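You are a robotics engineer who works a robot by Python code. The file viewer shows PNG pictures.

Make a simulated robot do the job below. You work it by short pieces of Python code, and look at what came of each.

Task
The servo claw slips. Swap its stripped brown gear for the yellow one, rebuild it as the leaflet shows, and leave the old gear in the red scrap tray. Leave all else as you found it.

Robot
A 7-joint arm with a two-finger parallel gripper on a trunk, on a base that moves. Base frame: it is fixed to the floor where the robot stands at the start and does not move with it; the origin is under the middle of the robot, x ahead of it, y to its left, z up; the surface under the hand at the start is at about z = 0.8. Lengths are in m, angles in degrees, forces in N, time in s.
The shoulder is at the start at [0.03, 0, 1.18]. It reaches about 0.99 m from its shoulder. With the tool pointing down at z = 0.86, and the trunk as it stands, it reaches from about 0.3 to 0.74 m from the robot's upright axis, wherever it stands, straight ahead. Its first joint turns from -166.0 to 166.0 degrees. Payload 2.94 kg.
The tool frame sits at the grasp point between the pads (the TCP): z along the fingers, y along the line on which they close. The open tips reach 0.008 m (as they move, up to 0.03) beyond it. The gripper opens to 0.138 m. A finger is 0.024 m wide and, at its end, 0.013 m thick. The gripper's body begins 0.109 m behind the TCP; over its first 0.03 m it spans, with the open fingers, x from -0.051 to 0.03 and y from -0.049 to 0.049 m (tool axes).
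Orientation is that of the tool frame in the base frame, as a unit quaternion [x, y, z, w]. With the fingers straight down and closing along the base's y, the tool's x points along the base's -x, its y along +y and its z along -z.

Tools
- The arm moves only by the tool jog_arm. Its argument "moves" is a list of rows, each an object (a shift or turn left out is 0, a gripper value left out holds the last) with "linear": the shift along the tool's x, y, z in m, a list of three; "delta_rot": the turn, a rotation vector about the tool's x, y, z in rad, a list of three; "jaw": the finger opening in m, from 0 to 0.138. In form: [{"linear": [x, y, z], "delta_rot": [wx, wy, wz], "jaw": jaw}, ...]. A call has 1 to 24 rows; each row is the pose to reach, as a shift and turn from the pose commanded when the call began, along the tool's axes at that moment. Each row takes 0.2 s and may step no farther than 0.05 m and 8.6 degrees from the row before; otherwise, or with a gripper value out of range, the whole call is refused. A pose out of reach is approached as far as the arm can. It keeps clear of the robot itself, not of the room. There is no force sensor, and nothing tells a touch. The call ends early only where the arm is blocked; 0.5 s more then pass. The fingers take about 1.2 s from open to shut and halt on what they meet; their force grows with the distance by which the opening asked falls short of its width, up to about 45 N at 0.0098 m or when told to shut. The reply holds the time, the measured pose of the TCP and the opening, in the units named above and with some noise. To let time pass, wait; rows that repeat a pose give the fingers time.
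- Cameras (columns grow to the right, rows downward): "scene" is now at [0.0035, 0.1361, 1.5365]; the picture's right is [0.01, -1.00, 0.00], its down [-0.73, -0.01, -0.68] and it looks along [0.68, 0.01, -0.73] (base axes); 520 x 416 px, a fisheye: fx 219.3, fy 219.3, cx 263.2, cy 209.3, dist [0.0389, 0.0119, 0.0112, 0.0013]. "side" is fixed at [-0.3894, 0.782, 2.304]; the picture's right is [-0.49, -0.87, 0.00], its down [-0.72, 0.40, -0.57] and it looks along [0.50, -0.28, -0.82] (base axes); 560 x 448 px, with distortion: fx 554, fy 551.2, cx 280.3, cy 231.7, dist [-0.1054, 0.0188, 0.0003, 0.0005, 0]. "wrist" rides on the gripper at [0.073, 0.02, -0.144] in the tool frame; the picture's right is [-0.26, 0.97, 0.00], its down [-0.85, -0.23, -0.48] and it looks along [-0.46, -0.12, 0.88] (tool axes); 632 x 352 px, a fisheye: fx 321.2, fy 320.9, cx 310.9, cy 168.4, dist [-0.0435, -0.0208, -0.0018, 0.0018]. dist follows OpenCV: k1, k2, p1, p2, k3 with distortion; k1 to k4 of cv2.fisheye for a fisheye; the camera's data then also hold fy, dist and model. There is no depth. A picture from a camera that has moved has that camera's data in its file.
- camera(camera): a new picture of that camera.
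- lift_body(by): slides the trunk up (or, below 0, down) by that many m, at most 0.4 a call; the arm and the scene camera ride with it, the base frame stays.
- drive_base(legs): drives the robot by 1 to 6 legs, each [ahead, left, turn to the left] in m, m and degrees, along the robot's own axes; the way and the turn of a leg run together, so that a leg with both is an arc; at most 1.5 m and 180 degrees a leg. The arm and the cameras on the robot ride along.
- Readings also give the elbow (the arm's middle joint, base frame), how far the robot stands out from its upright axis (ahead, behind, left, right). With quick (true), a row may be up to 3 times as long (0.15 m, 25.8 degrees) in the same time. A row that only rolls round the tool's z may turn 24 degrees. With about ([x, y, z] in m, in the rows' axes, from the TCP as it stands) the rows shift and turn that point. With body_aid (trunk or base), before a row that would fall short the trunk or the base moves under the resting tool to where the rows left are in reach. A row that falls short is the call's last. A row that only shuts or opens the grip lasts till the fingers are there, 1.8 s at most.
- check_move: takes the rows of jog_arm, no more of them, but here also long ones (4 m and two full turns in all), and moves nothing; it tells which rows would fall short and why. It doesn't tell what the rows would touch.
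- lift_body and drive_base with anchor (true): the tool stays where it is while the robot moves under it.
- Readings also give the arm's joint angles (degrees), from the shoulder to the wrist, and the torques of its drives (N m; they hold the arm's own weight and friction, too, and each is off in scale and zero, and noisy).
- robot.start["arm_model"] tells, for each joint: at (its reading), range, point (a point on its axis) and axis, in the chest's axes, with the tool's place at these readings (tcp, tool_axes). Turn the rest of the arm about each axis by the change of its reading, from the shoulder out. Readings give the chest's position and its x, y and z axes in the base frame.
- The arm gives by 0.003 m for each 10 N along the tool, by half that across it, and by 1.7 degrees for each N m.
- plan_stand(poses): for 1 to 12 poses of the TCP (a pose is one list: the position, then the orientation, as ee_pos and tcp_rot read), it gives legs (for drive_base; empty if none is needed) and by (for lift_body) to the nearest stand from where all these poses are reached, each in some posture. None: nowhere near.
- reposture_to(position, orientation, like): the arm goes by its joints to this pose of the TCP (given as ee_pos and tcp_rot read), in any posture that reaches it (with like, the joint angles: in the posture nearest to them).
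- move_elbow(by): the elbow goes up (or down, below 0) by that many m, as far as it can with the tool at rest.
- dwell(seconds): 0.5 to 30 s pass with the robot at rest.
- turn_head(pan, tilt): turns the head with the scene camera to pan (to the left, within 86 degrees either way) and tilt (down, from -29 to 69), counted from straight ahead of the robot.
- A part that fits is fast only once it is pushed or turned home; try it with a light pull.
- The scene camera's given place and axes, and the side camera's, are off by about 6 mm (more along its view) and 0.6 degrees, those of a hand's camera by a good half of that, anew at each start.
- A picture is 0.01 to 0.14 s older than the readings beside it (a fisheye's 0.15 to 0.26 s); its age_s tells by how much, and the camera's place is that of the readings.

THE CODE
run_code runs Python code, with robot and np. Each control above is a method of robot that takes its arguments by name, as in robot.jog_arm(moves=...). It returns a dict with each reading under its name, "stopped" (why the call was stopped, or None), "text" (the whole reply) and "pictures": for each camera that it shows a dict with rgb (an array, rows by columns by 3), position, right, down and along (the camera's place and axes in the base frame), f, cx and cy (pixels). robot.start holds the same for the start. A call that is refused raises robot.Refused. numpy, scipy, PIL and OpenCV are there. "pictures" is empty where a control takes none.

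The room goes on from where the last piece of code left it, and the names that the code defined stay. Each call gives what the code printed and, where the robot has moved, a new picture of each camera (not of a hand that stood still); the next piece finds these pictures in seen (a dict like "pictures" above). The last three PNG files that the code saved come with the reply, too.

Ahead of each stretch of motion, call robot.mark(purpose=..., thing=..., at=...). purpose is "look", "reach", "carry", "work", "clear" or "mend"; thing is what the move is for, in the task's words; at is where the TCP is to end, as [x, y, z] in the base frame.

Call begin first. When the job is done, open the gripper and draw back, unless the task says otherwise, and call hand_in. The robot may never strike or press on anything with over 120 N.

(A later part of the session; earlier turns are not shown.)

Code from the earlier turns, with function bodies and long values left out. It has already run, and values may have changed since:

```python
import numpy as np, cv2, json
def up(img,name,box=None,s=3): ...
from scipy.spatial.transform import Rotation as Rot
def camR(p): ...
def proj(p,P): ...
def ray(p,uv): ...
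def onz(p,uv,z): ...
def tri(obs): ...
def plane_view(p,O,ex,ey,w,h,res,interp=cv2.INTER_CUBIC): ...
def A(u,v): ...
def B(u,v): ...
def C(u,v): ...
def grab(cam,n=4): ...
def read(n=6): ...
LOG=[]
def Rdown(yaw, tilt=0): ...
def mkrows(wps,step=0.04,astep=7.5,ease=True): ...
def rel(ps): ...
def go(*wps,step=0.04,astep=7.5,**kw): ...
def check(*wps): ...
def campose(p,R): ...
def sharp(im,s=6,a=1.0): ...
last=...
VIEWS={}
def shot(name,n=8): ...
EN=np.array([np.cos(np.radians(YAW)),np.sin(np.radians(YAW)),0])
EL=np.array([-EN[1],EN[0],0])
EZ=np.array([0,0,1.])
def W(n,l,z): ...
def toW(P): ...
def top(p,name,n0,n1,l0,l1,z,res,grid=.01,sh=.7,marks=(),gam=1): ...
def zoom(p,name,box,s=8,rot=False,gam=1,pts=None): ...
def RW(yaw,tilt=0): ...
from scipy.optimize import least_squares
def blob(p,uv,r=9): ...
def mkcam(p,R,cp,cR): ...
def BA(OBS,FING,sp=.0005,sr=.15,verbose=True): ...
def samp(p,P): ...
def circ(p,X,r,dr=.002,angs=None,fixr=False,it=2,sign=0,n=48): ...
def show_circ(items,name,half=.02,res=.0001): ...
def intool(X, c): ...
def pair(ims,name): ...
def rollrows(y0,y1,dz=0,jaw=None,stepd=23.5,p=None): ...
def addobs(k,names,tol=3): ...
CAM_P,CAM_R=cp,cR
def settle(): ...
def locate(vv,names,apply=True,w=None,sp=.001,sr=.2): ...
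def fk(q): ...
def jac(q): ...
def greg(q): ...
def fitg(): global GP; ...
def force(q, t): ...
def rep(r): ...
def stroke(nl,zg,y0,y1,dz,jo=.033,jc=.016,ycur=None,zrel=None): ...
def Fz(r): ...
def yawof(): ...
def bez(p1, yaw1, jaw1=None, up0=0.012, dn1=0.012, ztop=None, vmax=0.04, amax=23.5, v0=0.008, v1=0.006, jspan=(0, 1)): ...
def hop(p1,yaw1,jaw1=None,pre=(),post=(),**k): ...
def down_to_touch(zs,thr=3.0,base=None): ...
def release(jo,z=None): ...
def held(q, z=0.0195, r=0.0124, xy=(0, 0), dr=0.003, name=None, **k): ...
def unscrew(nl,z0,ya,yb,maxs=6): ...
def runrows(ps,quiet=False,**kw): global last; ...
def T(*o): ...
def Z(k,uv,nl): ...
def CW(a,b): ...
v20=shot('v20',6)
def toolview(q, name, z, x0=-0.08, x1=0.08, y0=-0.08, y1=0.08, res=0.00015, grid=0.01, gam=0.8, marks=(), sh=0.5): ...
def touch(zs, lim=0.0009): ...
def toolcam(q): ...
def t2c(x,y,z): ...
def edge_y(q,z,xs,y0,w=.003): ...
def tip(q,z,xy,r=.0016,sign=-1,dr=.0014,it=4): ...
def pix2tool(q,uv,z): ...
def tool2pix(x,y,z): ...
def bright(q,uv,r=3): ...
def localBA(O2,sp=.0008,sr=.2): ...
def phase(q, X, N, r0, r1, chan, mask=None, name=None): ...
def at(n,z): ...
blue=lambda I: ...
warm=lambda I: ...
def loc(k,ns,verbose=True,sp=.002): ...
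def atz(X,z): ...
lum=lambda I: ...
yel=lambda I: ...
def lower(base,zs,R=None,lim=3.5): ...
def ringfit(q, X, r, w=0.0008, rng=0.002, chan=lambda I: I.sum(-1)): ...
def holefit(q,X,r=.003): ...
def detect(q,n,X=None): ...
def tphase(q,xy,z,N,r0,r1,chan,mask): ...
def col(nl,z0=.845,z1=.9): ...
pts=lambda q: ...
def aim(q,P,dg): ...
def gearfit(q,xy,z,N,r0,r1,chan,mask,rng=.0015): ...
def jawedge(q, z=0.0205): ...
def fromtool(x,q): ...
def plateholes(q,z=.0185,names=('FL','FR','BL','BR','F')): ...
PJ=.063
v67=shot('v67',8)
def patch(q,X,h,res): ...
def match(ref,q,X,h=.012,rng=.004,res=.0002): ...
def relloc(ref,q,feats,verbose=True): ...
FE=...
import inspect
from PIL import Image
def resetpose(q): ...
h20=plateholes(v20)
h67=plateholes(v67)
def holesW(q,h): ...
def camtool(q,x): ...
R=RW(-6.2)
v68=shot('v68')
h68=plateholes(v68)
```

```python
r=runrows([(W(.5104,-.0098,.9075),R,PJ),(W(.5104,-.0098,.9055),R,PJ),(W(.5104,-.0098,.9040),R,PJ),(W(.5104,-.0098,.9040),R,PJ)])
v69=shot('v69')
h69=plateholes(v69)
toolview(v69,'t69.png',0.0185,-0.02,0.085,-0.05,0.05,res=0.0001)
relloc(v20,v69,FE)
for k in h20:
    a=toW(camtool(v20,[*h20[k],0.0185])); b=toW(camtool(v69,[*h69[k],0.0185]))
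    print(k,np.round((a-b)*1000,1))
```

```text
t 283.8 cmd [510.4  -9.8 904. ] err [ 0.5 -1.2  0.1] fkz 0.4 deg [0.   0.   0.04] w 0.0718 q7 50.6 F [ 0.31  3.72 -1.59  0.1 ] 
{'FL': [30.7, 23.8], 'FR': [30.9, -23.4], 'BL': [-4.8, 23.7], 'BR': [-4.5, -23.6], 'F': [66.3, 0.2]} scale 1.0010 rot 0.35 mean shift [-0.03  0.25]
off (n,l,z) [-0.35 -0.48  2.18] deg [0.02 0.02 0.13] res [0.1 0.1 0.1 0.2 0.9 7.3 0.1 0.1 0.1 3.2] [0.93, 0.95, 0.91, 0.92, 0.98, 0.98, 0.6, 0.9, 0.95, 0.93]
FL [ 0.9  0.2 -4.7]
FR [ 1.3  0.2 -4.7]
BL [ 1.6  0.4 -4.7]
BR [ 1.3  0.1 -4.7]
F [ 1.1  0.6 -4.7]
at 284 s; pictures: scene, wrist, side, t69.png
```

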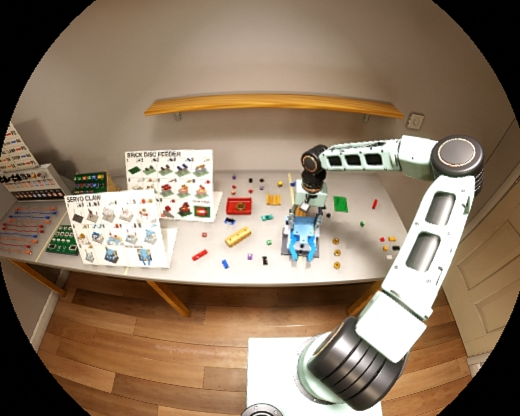

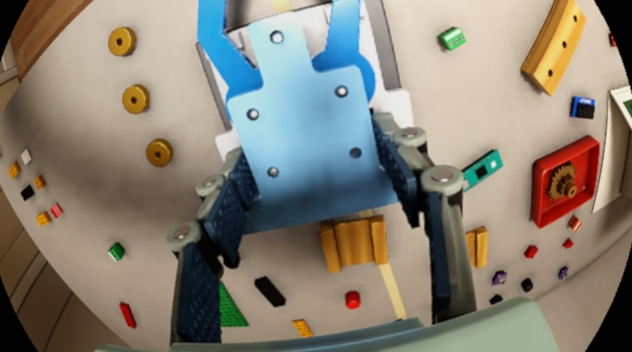

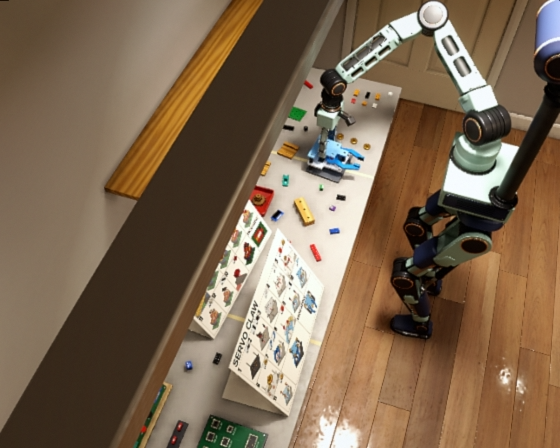

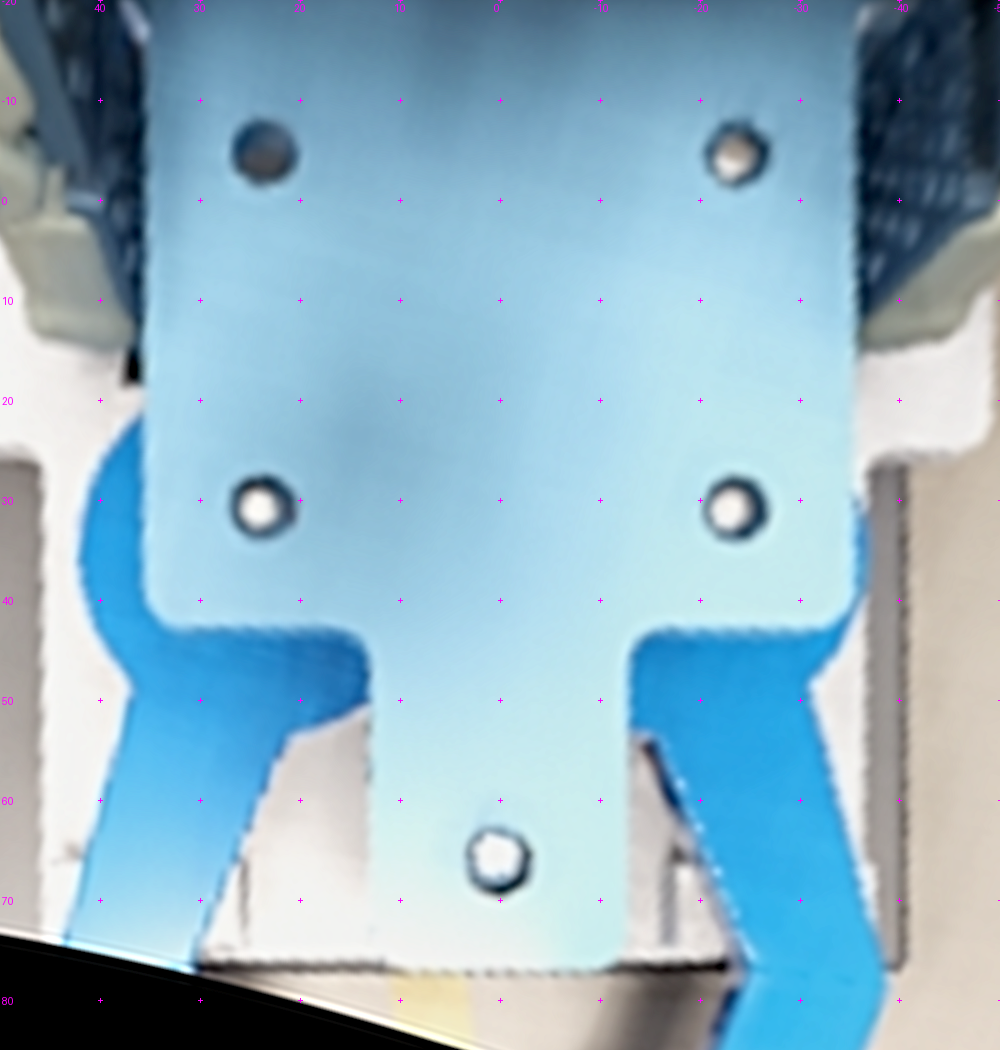

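```python
r=runrows([(W(.5107,-.0096,.9020),R,PJ),(W(.5107,-.0096,.9000),R,PJ),(W(.5107,-.0096,.8990),R,PJ),(W(.5107,-.0096,.8990),R,PJ)])
v70=shot('v70')
h70=plateholes(v70)
toolview(v70,'t70.png',0.0185,-0.02,0.085,-0.05,0.05,res=0.0001)
relloc(v20,v70,FE)
for k in h20:
    a=toW(camtool(v20,[*h20[k],0.0185])); b=toW(camtool(v70,[*h70[k],0.0185]))
    print(k,np.round((a-b)*1000,1))
```

```text
t 284.7 cmd [510.7  -9.6 899. ] err [-0.2 -2.6  4.1] fkz 4.2 deg [ 0.18 -0.55  0.04] w 0.0718 q7 51.2 F [-0.77  0.91  8.44  0.05] 
{'FL': [30.7, 23.6], 'FR': [30.9, -23.6], 'BL': [-4.8, 23.6], 'BR': [-4.6, -23.6], 'F': [66.4, 0.4]} scale 1.0017 rot 0.38 mean shift [-0.03  0.19]
off (n,l,z) [-0.66 -0.58  5.27] deg [ 0.32 -0.44  0.07] res [0.1 0.1 0.  0.  2.3 0.9 0.1 0.  0.2] [0.93, 0.96, 0.93, 0.9, 0.98, 0.99, 0.62, 0.92, 0.95]
FL [ 0.7  0.3 -2.5]
FR [ 1.2  0.3 -2.5]
BL [ 1.3  0.3 -2.8]
BR [ 1.1  0.  -2.8]
F [ 1.   0.3 -2.1]
at 285 s; pictures: scene, wrist, side, t70.png
```

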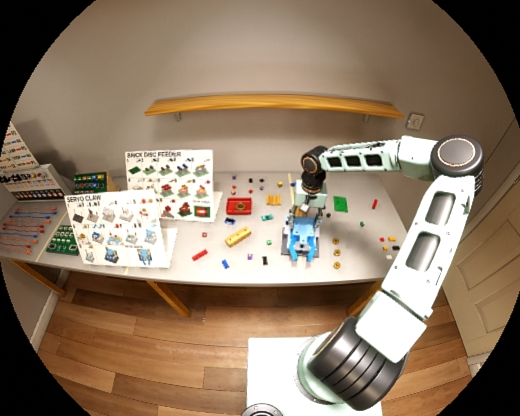

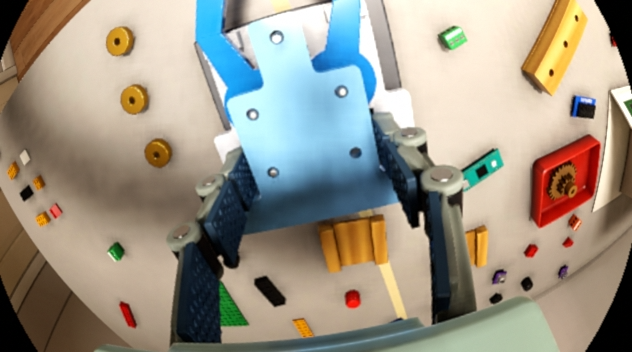

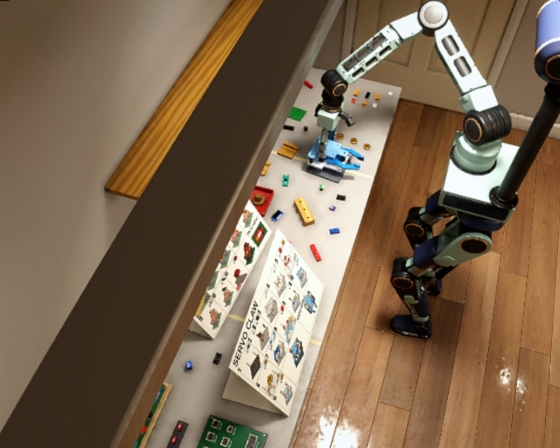

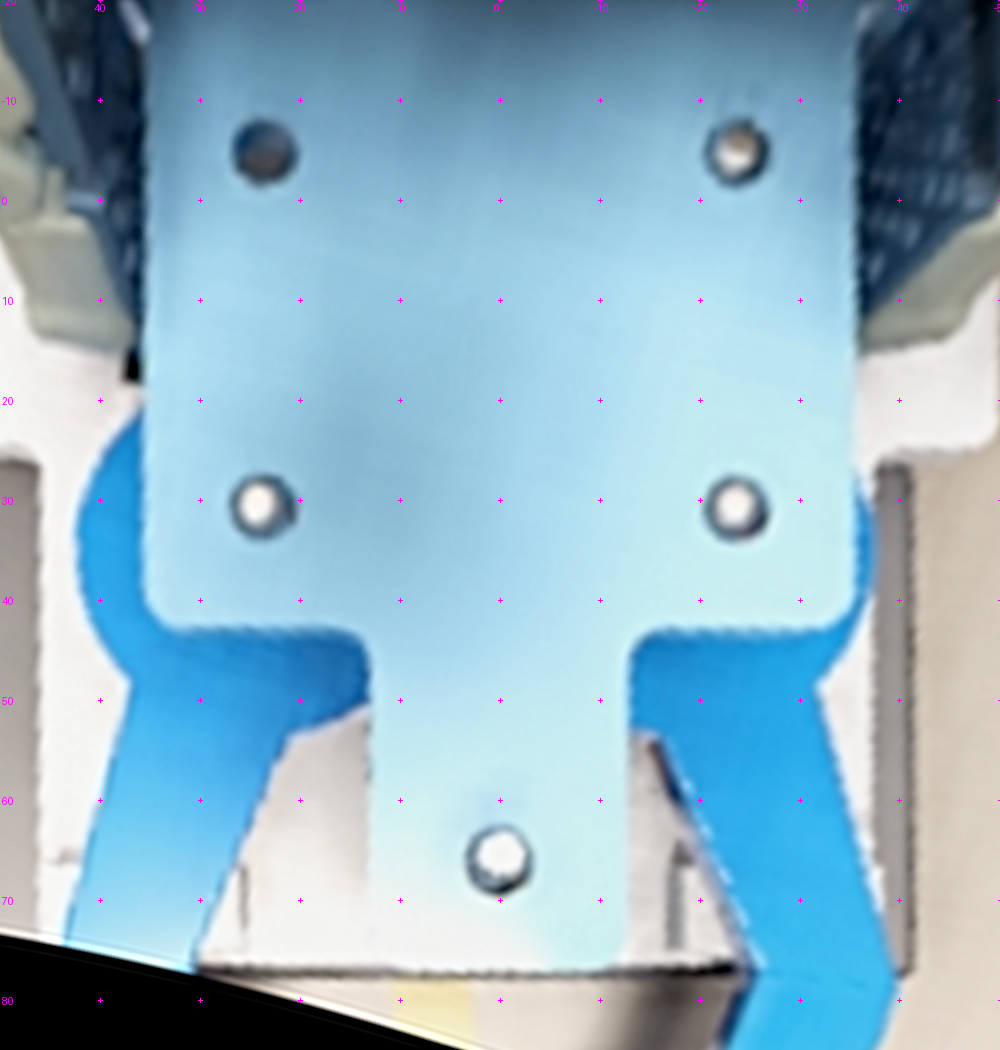

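```python
robot.mark(purpose='clear',thing='blue top plate',at=list(W(.5107,-.0096,.9015)))
r=runrows([(W(.5107,-.0096,.9015),R,PJ),(W(.5107,-.0096,.9015),R,0.092)])
settle()
v71=shot('v71')
h71=plateholes(v71)
relloc(v20,v71,FE)
for k in h20:
    a=toW(camtool(v20,[*h20[k],0.0185])); b=toW(camtool(v71,[*h71[k],0.0185]))
    print(k,np.round((a-b)*1000,1))
toolview(v71,'t71.png',0.0185,-0.05,0.085,-0.07,0.07,res=0.00013)
toolview(v20,'t20.png',0.0185,-0.05,0.085,-0.07,0.07,res=0.00013)
```

```text
t 285.5 cmd [510.7  -9.6 901.5] err [-0.2 -1.8  0.3] fkz -0.7 deg [-0.18 -0.18  0.04] w 0.0918 q7 50.8 F [ 0.42  0.23  0.49 -0.06] 
{'FL': [30.7, 24.7], 'FR': [30.7, -23.1], 'BL': [-5.7, 24.5], 'BR': [-5.2, -23.0], 'F': [66.4, 1.1]} scale 1.0129 rot 0.40 mean shift [-0.4   0.92]
off (n,l,z) [-0.62 -1.77  0.72] deg [ 0.08 -0.09  0.03] res [0.1 0.1 0.1 0.1 5.4 0.4 7.4 0.5 0.3 0.1] [0.94, 0.95, 0.91, 0.9, 0.6, 0.98, 0.98, 0.92, 0.9, 0.96]
FL [ 0.7  0.4 -0.7]
FR [ 1.   1.  -0.7]
BL [ 0.4  0.7 -0.7]
BR [ 0.5  0.7 -0.7]
F [ 0.9  0.7 -0.6]
at 286 s; pictures: scene, wrist, side, t71.png, t20.png
```

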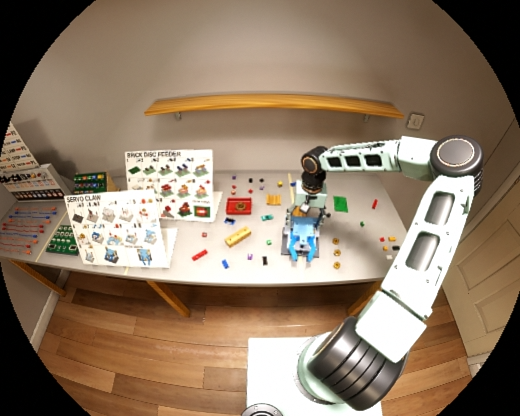

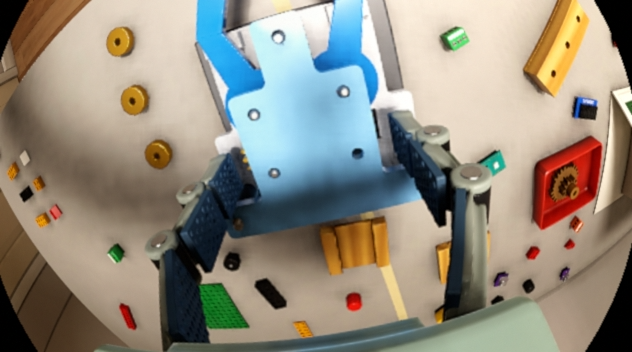

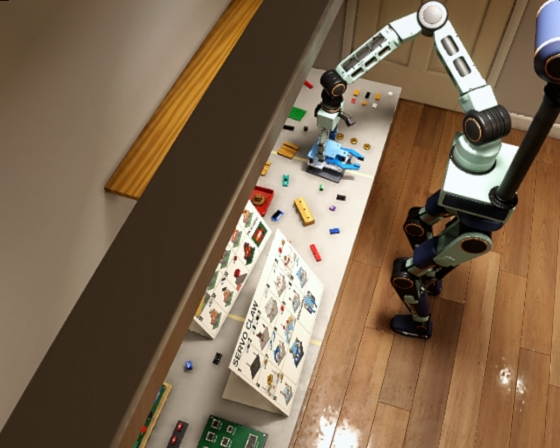

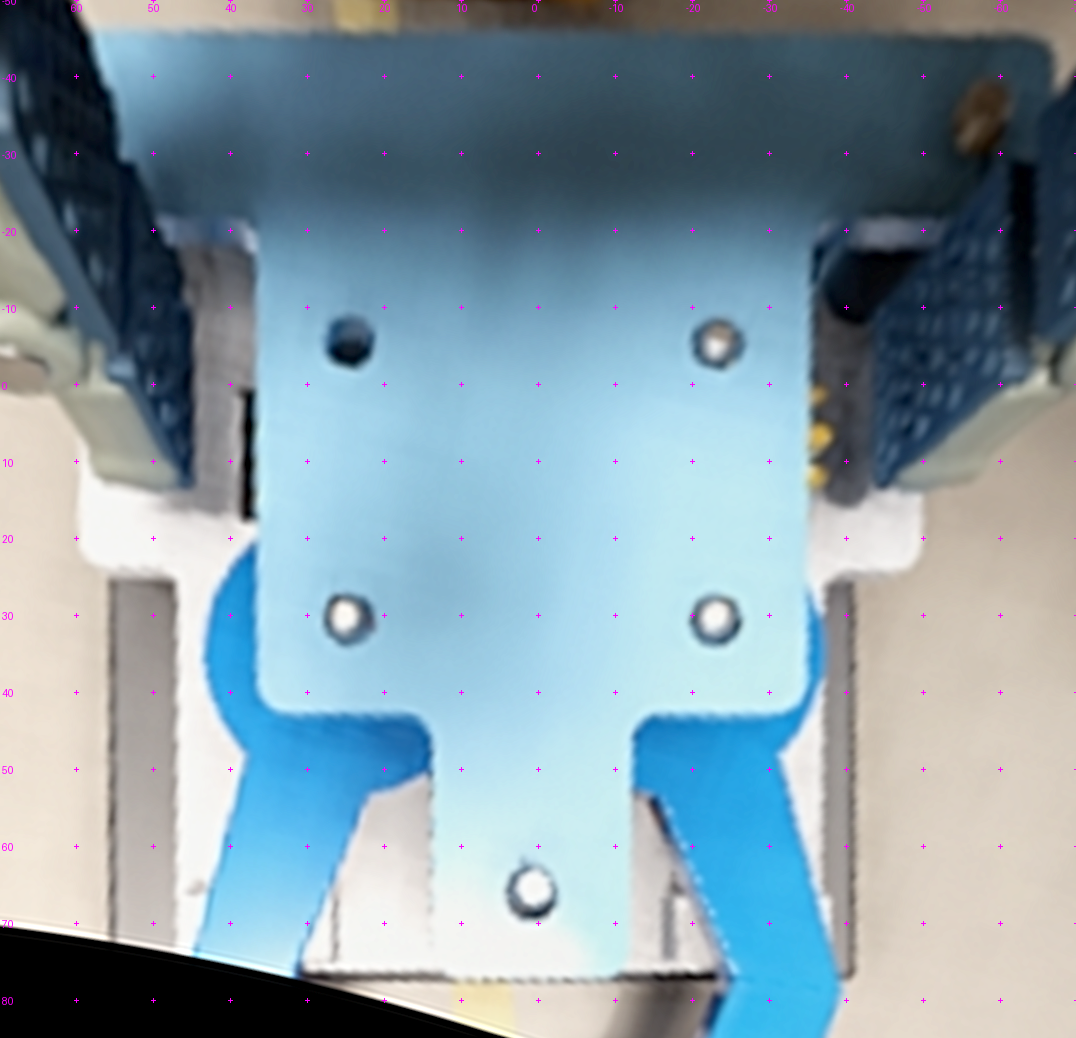

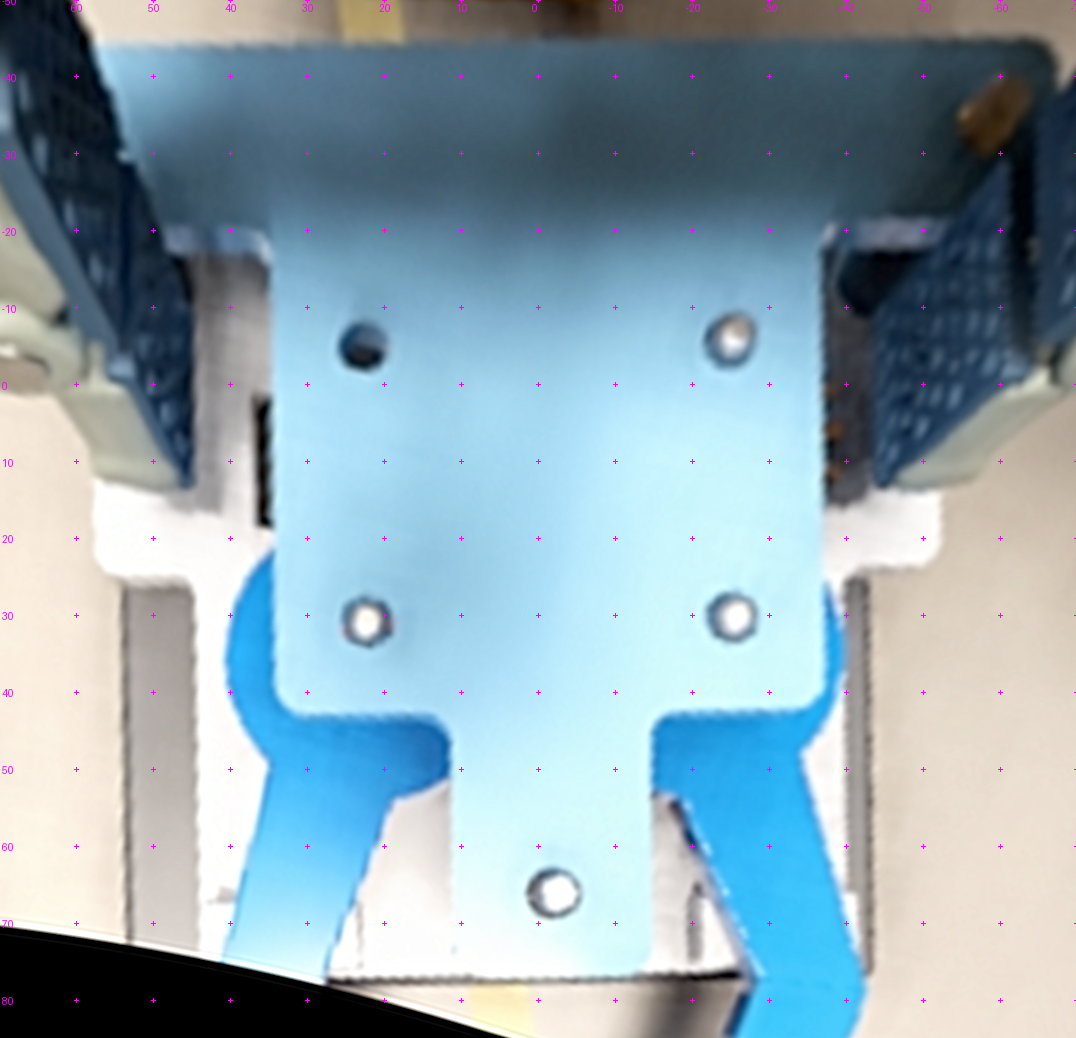

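```python
import cv2
from scipy.ndimage import map_coordinates, gaussian_filter1d
def sampW(q,P):
    uv=proj(q,P); uv=np.array(uv).reshape(-1,2)
    im=q['rgb'].astype(float)
    return np.stack([map_coordinates(im[...,c],[uv[:,1],uv[:,0]],order=3,mode='nearest') for c in range(3)],1)
print(np.array(proj(v20,np.array([W(.5,0,.883),W(.51,0,.883)]))))
# plate edges in v20's tool frame (mm): (x0,y0,x1,y1)
SEG=[(-44.5,50,-45,-60),(-15,34.6,20,34.4),(24,34.4,38,34.2),(-15,-37,0,-37.1),(14,-37.2,38,-37.2),(42.9,29,42.9,17),(42.4,-19,42.3,-32),(48,11.2,72,11),(48,-14.8,72,-14.8),(-21.3,46,-21.3,39),(-21.8,-41,-21.8,-51),(-41,-67,-36,-67)]
def edgepts(q,Pc,Nn,rng=0.0025,ch=None):
    s=np.arange(-rng,rng+1e-9,0.00005)
    out=[]
    for P,n in zip(Pc,Nn):
        t=np.cross(n,[0,0,1])
        c=np.mean([sampW(q,P+s[:,None]*n+t*d) for d in (-0.0008,0,0.0008)],0)
        g=np.linalg.norm(gaussian_filter1d(c,5,axis=0,order=1),axis=1)
        i=np.argmax(g[5:-5])+5
        out.append((s[i],g[i]))
    return np.array(out)
Pc=[];Nn=[];sid=[]
for j,(x0,y0,x1,y1) in enumerate(SEG):
    a=camtool(v20,[x0/1e3,y0/1e3,.0185]); b=camtool(v20,[x1/1e3,y1/1e3,.0185])
    L=np.linalg.norm(b-a); t=(b-a)/L; n=np.cross(t,[0,0,1])
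    for u in np.linspace(0,1,max(2,int(L/0.003))):
        Pc.append(a+u*(b-a)); Nn.append(n); sid.append(j)
Pc=np.array(Pc);Nn=np.array(Nn);sid=np.array(sid)
e20=edgepts(v20,Pc,Nn,0.0015)
PE=Pc+e20[:,:1]*Nn
def platepose(q,x0=np.zeros(6),verbose=True):
    C0=W(.505,-.009,.883); x=x0.copy()
    def tr(x): return (PE-C0)@Rot.from_rotvec(x[3]*EN+x[4]*EL+x[5]*EZ).as_matrix().T+C0+x[0]*EN+x[1]*EL+x[2]*EZ
    for it in range(3):
        Pk=tr(x); e=edgepts(q,Pk,Nn,0.0022 if it==0 else 0.001)
        Q=Pk+e[:,:1]*Nn
        uv=np.array(proj(q,Q)); t2=np.array(proj(q,Q+np.cross(Nn,[0,0,1])*0.001))-uv; t2/=np.linalg.norm(t2,axis=1)[:,None]
        n2=np.stack([-t2[:,1],t2[:,0]],1)
        f=lambda x:((np.array(proj(q,tr(x)))-uv)*n2).sum(1)
        s=least_squares(f,x,loss='soft_l1',f_scale=0.15,x_scale=[.001]*3+[.01]*3); x=s.x
    if verbose:
        cov=np.linalg.inv(s.jac.T@s.jac)*np.median(np.abs(s.fun)/0.67)**2
        print('shift',np.round(x[:3]*1000,2),'rot(n,l,z)',np.round(np.degrees(x[3:]),2),'sd',np.round(np.sqrt(np.diag(cov))*[1e3,1e3,1e3,57,57,57],2),'res',np.round([np.median(s.fun[sid==j]) for j in range(len(SEG))],2))
        for nm,P in dict(F=(.445,-.0027),R=(.5364,-.0709),L=(.5498,.0444),FR=(.4777,-.0303),BR=(.5132,-.0341),FL=(.4827,.0168)).items():
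            d=W(*P,.883)-C0
            print('  ',nm,round((x[2]+np.cross(x[3]*EN+x[4]*EL,d)[2])*1000,2),end='')
        print()
    return x
x71=platepose(v71)
```

```text
[[319.1742 131.603 ]
 [325.8986 147.6086]]
shift [-0.97 -0.56  1.52] rot(n,l,z) [ 0.02 -1.4   0.08] sd [0.05 0.03 0.1  0.08 0.09 0.04] res [ 0.01  0.1   0.1  -0.07 -0.   -0.1   0.08 -0.53  0.08 -0.16  0.01 -0.3 ]
   F 0.05   R 2.26   L 2.64   FR 0.84   BR 1.71   FL 0.98
at 286 s; pictures: none, as the robot has not moved
```

```python
x70=platepose(v70); x69=platepose(v69)
for v in ['v25','v65']:
    q=VIEWS[v]; print(v,np.round(toW(q['tp'])*1000,1))
    Image.fromarray(q['rgb']).resize((1896,1056),Image.LANCZOS).save(v+'.png')
for i in range(100,len(LOG)):
    L=LOG[i]; r=L[2]
    dR=(Rot.from_quat(r['tcp_rot'])*Rot.from_matrix(L[1]).inv()).as_rotvec()
    print(i,np.round(toW(L[0])*1000,1),np.round((toW(np.array(r['ee_pos']))-toW(L[0]))*1000,1),np.round(np.degrees([dR@EN,dR@EL,dR[2]]),2),round(Fz(r),1), r['joint torques'])
```

```text
shift [-0.7  -0.38  1.71] rot(n,l,z) [ 0.1  -0.8   0.08] sd [0.06 0.04 0.13 0.1  0.11 0.04] res [-0.01 -0.19  0.14  0.08 -0.04  0.04  0.17  0.05 -0.   -0.49 -0.01  0.2 ]
   F 0.88   R 2.04   L 2.43   FR 1.29   BR 1.78   FL 1.44
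shift [-0.86 -0.48  3.63] rot(n,l,z) [ 0.07 -0.27  0.1 ] sd [0.06 0.04 0.12 0.09 0.11 0.04] res [-0.02 -0.15  0.19  0.12 -0.04 -0.01  0.14 -0.08 -0.   -0.74  0.05  0.04]
   F 3.35   R 3.69   L 3.91   FR 3.47   BR 3.63   FL 3.55
v25 [477.7 -30.3 925. ]
v65 [477.9 -29.9 894.2]
100 [512.8 -32.6 893. ] [-0.6 -1.2  2.3] [-0.19 -0.12 -0.2 ] 5.4 [0.62, -17.49, 2.32, -4.61, -0.12, -0.07, 0.1]
101 [512.8 -32.6 894.8] [-0.9 -1.2  0.6] [-0.25 -0.03 -0.2 ] -0.5 [0.41, -20.81, 3.05, -5.11, 0.07, -0.14, 0.18]
102 [ 454.7 -163.4  936.5] [-0.1 -1.3 -0. ] [ 0.    0.   -0.07] 0.3 [0.43, -19.24, 4.41, -3.92, -0.03, 0.0, 0.14]
103 [ 405.  -275.   829.5] [-0.7 -1.6  0.8] [ 0.13  0.19 -0.17] 0.0 [1.34, -20.13, 5.42, -0.96, -0.1, -0.15, 0.17]
104 [ 405.  -275.   828.7] [-0.7 -1.5  1.9] [ 0.13  0.19 -0.17] 0.1 [0.46, -19.87, 5.23, -1.69, 0.06, 0.01, 0.13]
105 [410.3 -33.5 918.3] [ 0.2 -2.  -0.6] [ 0.13  0.19 -0.17] -0.8 [0.81, -15.97, 4.7, -3.18, 0.14, 0.09, 0.06]
106 [411.1 -31.5 917.3] [-0.7 -2.2  0.8] [ 0.13  0.19 -0.17] 0.1 [0.89, -15.59, 4.78, -2.98, -0.01, -0.07, 0.06]
107 [411.8 -31.7 912.3] [-0.2 -2.3  0.8] [ 0.13  0.19 -0.17] -0.9 [0.83, -16.55, 4.96, -2.61, -0.01, -0.09, 0.16]
108 [411.  -32.1 904.3] [-0.9 -0.7  0.7] [ 0.13  0.19 -0.17] 1.2 [0.17, -15.81, 4.48, -2.9, -0.12, -0.1, 0.16]
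109 [411.  -32.1 896.8] [ 1.1 -1.4  2. ] [ 0.13  0.19 -0.17] -0.7 [1.33, -16.91, 4.77, -2.0, 0.02, -0.07, 0.13]
110 [411.  -32.3 893.6] [-0.3 -1.7  0.7] [ 0.13  0.19 -0.17] 1.1 [0.12, -16.78, 4.13, -2.07, -0.03, 0.0, 0.17]
111 [411.1 -32.  890.6] [ 0.8 -1.8 -0.1] [ 0.13  0.19 -0.17] 0.7 [0.28, -16.03, 4.7, -2.64, -0.06, -0.16, 0.17]
112 [411.1 -32.  888. ] [-0.4 -1.6  0.3] [ 0.03  0.25 -0.17] 1.6 [0.55, -15.92, 4.41, -2.27, -0.07, -0.18, 0.16]
113 [411.1 -32.  886.5] [-0.3 -1.6  1.5] [-0.16 -0.03 -0.17] 4.4 [0.78, -15.3, 3.73, -2.14, -0.2, -0.25, 0.15]
114 [411.1 -32.  887.5] [-0.4 -1.7  0.4] [ 0.    0.   -0.17] 0.5 [0.31, -15.93, 4.44, -2.63, 0.09, 0.07, 0.12]
115 [ 410. -195.  829.] [-0.7 -1.   0.6] [-0.15 -0.06 -0.22] 3.4 [0.0, -18.51, 3.46, -3.22, -0.04, -0.64, 0.17]
116 [ 409.1 -194.6  829. ] [-1.2 -2.5  0.7] [ 0.01 -0.26 -0.07] -0.1 [0.8, -18.92, 3.68, -3.31, 0.01, 0.01, 0.11]
117 [477.8 -29.7 916.5] [-0.  -2.   2.1] [ 0.01 -0.26 -0.22] 2.8 [0.26, -17.05, 3.55, -4.45, -0.05, -0.11, 0.16]
118 [477.  -29.5 912. ] [-0.2 -0.8  1.9] [-0.09 -0.21 -0.22] 0.3 [0.92, -18.57, 3.95, -4.15, 0.02, -0.14, 0.14]
119 [477.9 -29.9 897. ] [-0.3 -1.2  1.6] [-0.09 -0.21 -0.22] 1.9 [0.15, -18.21, 3.62, -4.11, -0.08, -0.18, 0.2]
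120 [477.9 -29.9 895. ] [ 0.2 -1.5  1. ] [-0.09 -0.21 -0.22] 2.4 [0.75, -18.11, 3.16, -3.92, 0.12, -0.1, 0.21]
121 [477.9 -29.9 893.5] [ 0.2 -1.7  2.3] [-0.09 -0.21 -0.22] 6.7 [1.55, -16.16, 2.41, -3.85, -0.12, -0.15, 0.08]
122 [477.9 -29.9 894.2] [ 0.1 -1.9  1.6] [-0.09 -0.21 -0.22] 3.4 [0.76, -18.01, 3.16, -3.51, -0.08, -0.16, 0.19]
123 [655.  -19.  834.8] [-0.5 -0.5 -0.4] [-0.06  0.15  0.05] -1.4 [1.2, -28.04, 3.78, -4.32, -0.08, -0.18, 0.15]
124 [655.  -19.  834.8] [ 0.  -1.7  1.2] [-0.06  0.15  0.05] -1.9 [0.55, -27.83, 3.94, -4.43, 0.03, 0.05, 0.16]
125 [510.9 -10.  916. ] [ 0.1 -0.5 -0.9] [-0.31  0.14 -0.07] -1.4 [0.67, -20.64, 4.16, -4.9, 0.15, 0.08, 0.09]
126 [510.1  -9.9 909.5] [ 0.1 -1.   1. ] [-0.1   0.05  0.15] -0.5 [1.69, -20.69, 3.09, -4.43, -0.41, 0.73, 0.28]
127 [510.4  -9.8 904. ] [ 0.5 -1.2  0.1] [0.   0.   0.04] -1.6 [2.4, -20.48, 3.49, -5.21, -0.48, 0.77, 0.26]
128 [510.7  -9.6 899. ] [-0.2 -2.6  4.1] [-0.23 -0.52  0.04] 8.4 [1.15, -17.08, 1.98, -3.1, -0.22, -0.09, 0.22]
129 [510.7  -9.6 901.5] [-0.2 -1.8  0.3] [-0.26 -0.01  0.04] 0.5 [0.19, -19.11, 4.12, -4.54, 0.14, 0.1, 0.09]
at 286 s; pictures: v25.png, v65.png
```

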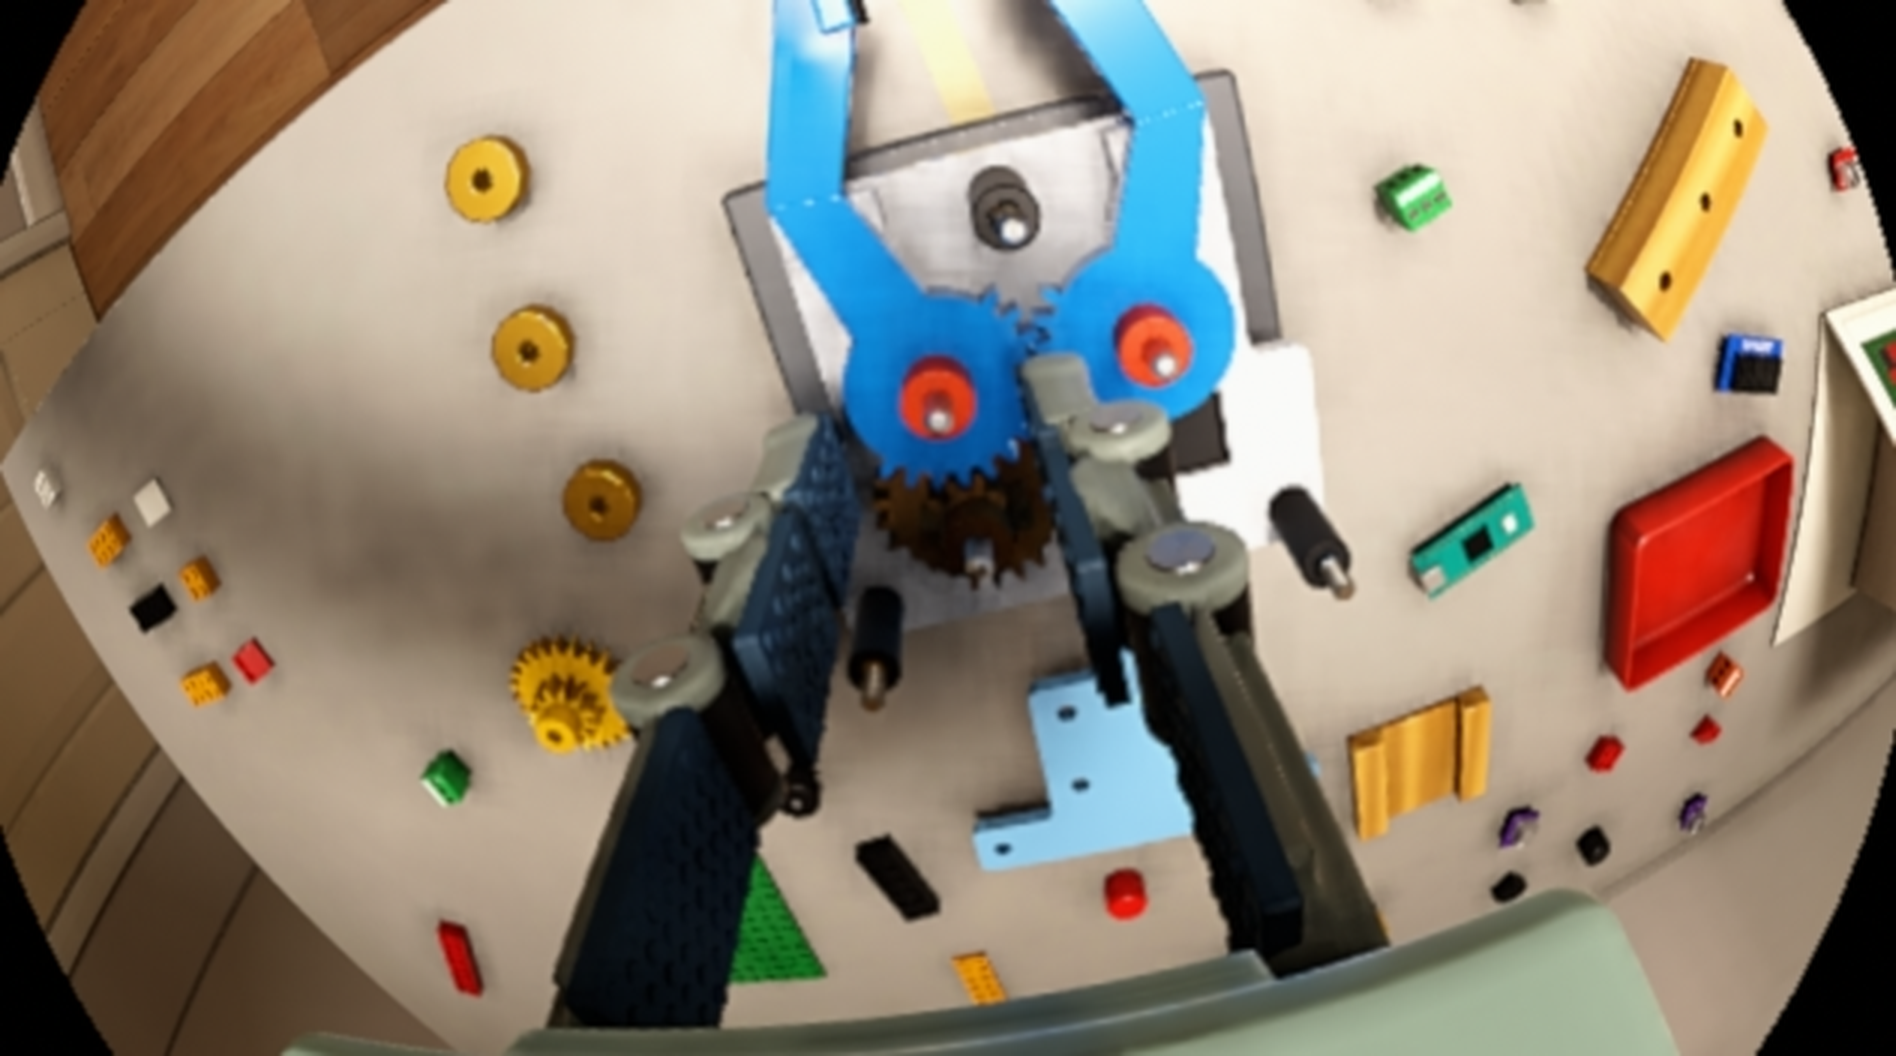

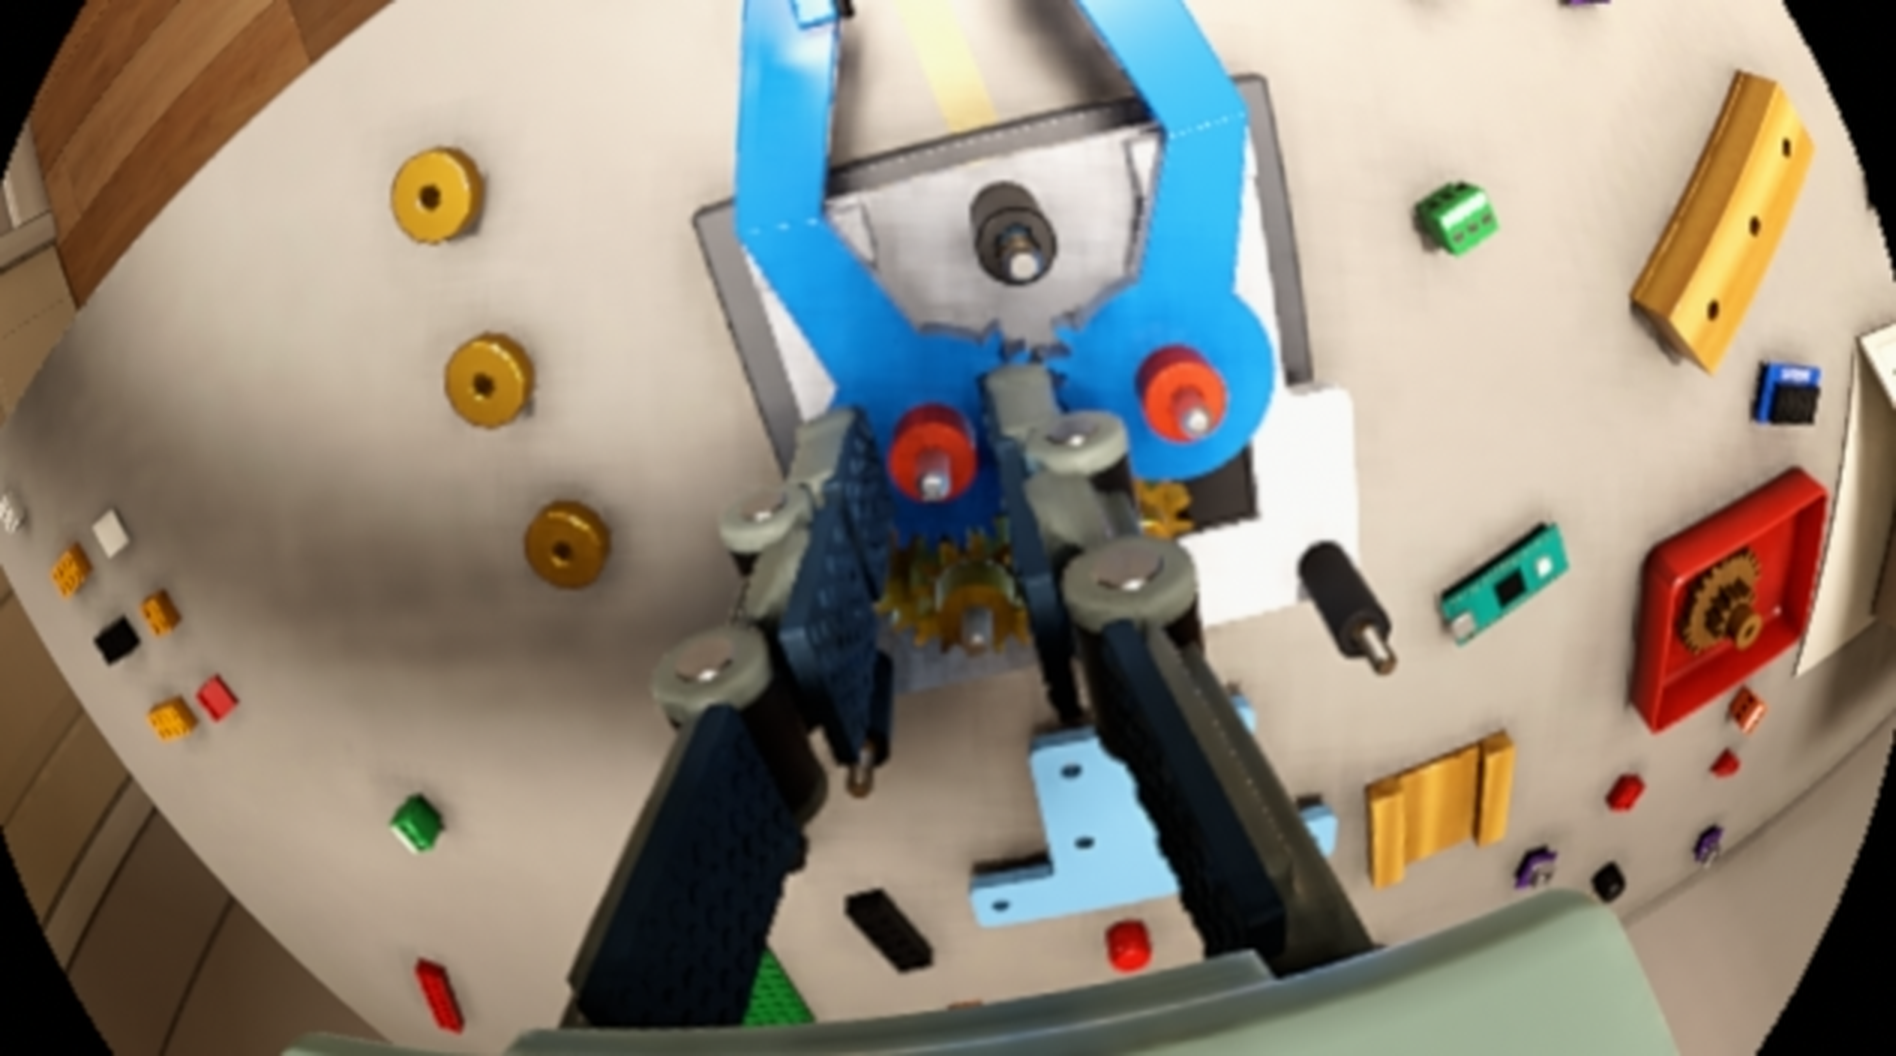

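```python
for k in range(22,67):
    q=VIEWS['v%d'%k]
    print(k,np.round(toW(q['tp'])*1000,1),round(yawof(q['tR']),1) if True else '', None if q.get('off') is None else np.round(np.array(q['off'])[:3]*1000,1))
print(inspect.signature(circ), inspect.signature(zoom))
ims=[]
for v in ['v25','v26','v65']:
    q=VIEWS[v]
    row=[]
    for P in [(.5364,-.0709),(.5498,.0444),(.5132,-.0341),(.445,-.0027)]:
        uv=np.array(proj(q,np.array([W(*P,.879)]))).ravel()
        x,y=int(uv[0]),int(uv[1])
        c=Image.fromarray(q['rgb']).crop((x-22,y-22,x+22,y+22)).resize((396,396),Image.BICUBIC)
        row.append((255*(np.array(c)/255.)**0.6).astype(np.uint8))
    ims.append(np.hstack(row))
Image.fromarray(np.vstack(ims)).save('sp.png')
```

```text
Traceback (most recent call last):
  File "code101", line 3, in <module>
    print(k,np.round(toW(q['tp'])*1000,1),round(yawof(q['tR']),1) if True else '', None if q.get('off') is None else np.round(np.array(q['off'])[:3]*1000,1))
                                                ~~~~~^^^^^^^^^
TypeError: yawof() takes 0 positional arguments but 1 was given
at 286 s; pictures: none, as the robot has not moved
```

```python
def yawR(R): return np.degrees(np.arctan2(-R[:,0]@EL,-R[:,0]@EN))
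for k in range(22,67):
    q=VIEWS['v%d'%k]
    print(k,np.round(toW(q['tp'])*1000,1),round(yawR(q['tR']),1), None if q.get('off') is None else np.round(np.array(q['off'])[:3]*1000,1))
ims=[]
for v in ['v25','v26','v65']:
    q=VIEWS[v]
    row=[]
    for P in [(.5364,-.0709),(.5498,.0444),(.5132,-.0341),(.445,-.0027)]:
        uv=np.array(proj(q,np.array([W(*P,.879)]))).ravel()
        x,y=int(uv[0]),int(uv[1])
        c=Image.fromarray(q['rgb']).crop((x-22,y-22,x+22,y+22)).resize((396,396),Image.BICUBIC)
        row.append((255*(np.array(c)/255.)**0.6).astype(np.uint8))
    ims.append(np.hstack(row))
Image.fromarray(np.vstack(ims)).save('sp.png')
```

```text
22 [510.9 -10.  914.5] -6.2 [ 2.  -3.  -0.5]
23 [655. -19. 838.] -8.5 None
24 [655.  -19.  834.8] -8.5 None
25 [477.7 -30.3 925. ] -6.2 [-0.  -0.3 -0.8]
26 [478.8 -29.9 895.7] -6.2 [-0.2  0.1  0. ]
27 [478.1 -30.4 895.7] -6.2 [0.2 0.7 0.1]
28 [478.1 -30.4 918.7] -6.2 [-0.2 -0.9 -0.4]
29 [ 410. -195.  829.] -6.2 None
30 [412.  -32.7 903. ] 154.6 [0.9 1.  0.1]
31 [410.5 -33.1 885.3] 153.3 [ 0.9  1.4 -0.2]
32 [410.3 -33.5 885.3] 153.3 [1.3 1.2 0.4]
33 [410.3 -33.5 918.3] 153.3 [ 1.7  0.6 -0.8]
34 [ 405. -275.  828.] 153.3 None
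35 [ 405.  -275.   829.2] 153.3 None
36 [513.2 -34.1 918. ] -70.0 [ 0.5 -0.4 -0.9]
37 [513.3 -33.3 895. ] -70.0 [-0.5 -0.7  0.2]
38 [514.3 -33.8 895. ] -70.0 [-0.6 -0.1  1. ]
39 [514.3 -33.8 938. ] -70.0 [-0.4 -0.4  0.4]
40 [677.  240.  850.5] -25.0 None
41 [ 557.8 -207.   849. ] -82.8 None
42 [ 561.8 -206.6  849. ] -82.8 None
43 [514.3 -33.8 938. ] -70.0 [-0.4 -0.   0.1]
44 [516.3 -36.3 934.5] -70.0 [0.  0.5 0.4]
45 [523.9 -60.1 947. ] -70.0 [ 0.5 -0.   0.8]
46 [ 561.8 -206.6  848. ] -70.0 None
47 [512.3 -31.3 936.5] -73.4 [ 1.2 -0.8 -0.1]
48 [511.  -28.6 935.2] -73.4 [ 0.9 -0.4  1.2]
49 [511.  -29.  929.7] -73.4 [ 1.3 -0.3  1.3]
50 [512.4 -32.2 903.7] -73.4 [ 0.4 -0.4  0.6]
51 [512.8 -32.6 893. ] -73.4 [ 0.  -0.4  2.5]
52 [512.8 -32.6 894.8] -73.4 [ 0.8 -1.3 -0.2]
53 [ 405.  -275.   829.5] 153.3 None
54 [ 405.  -275.   828.7] 153.3 None
55 [410.3 -33.5 918.3] 153.3 [ 2.2  0.3 -1. ]
56 [411.1 -31.5 917.3] 153.3 [ 1.3  0.1 -0.5]
57 [411.8 -31.7 912.3] 153.3 [ 2.1  0.4 -0. ]
58 [411.  -32.1 896.8] 153.3 [ 1.8  0.7 -0.3]
59 [411.  -32.3 893.6] 153.3 [2.2 0.1 0.2]
60 [411.1 -32.  886.5] 153.3 [1.9 0.5 0.6]
61 [411.1 -32.  887.5] 153.3 [2.2 0.1 0.1]
62 [ 410. -195.  829.] -6.2 None
63 [477.8 -29.7 916.5] -6.2 [ 1.   0.8 -0.5]
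64 [477.  -29.5 912. ] -6.2 [ 0.4 -0.2  0.2]
65 [477.9 -29.9 894.2] -6.2 [0.1 0.1 0.5]
66 [655.  -19.  834.8] -8.5 None
at 286 s; pictures: sp.png
```

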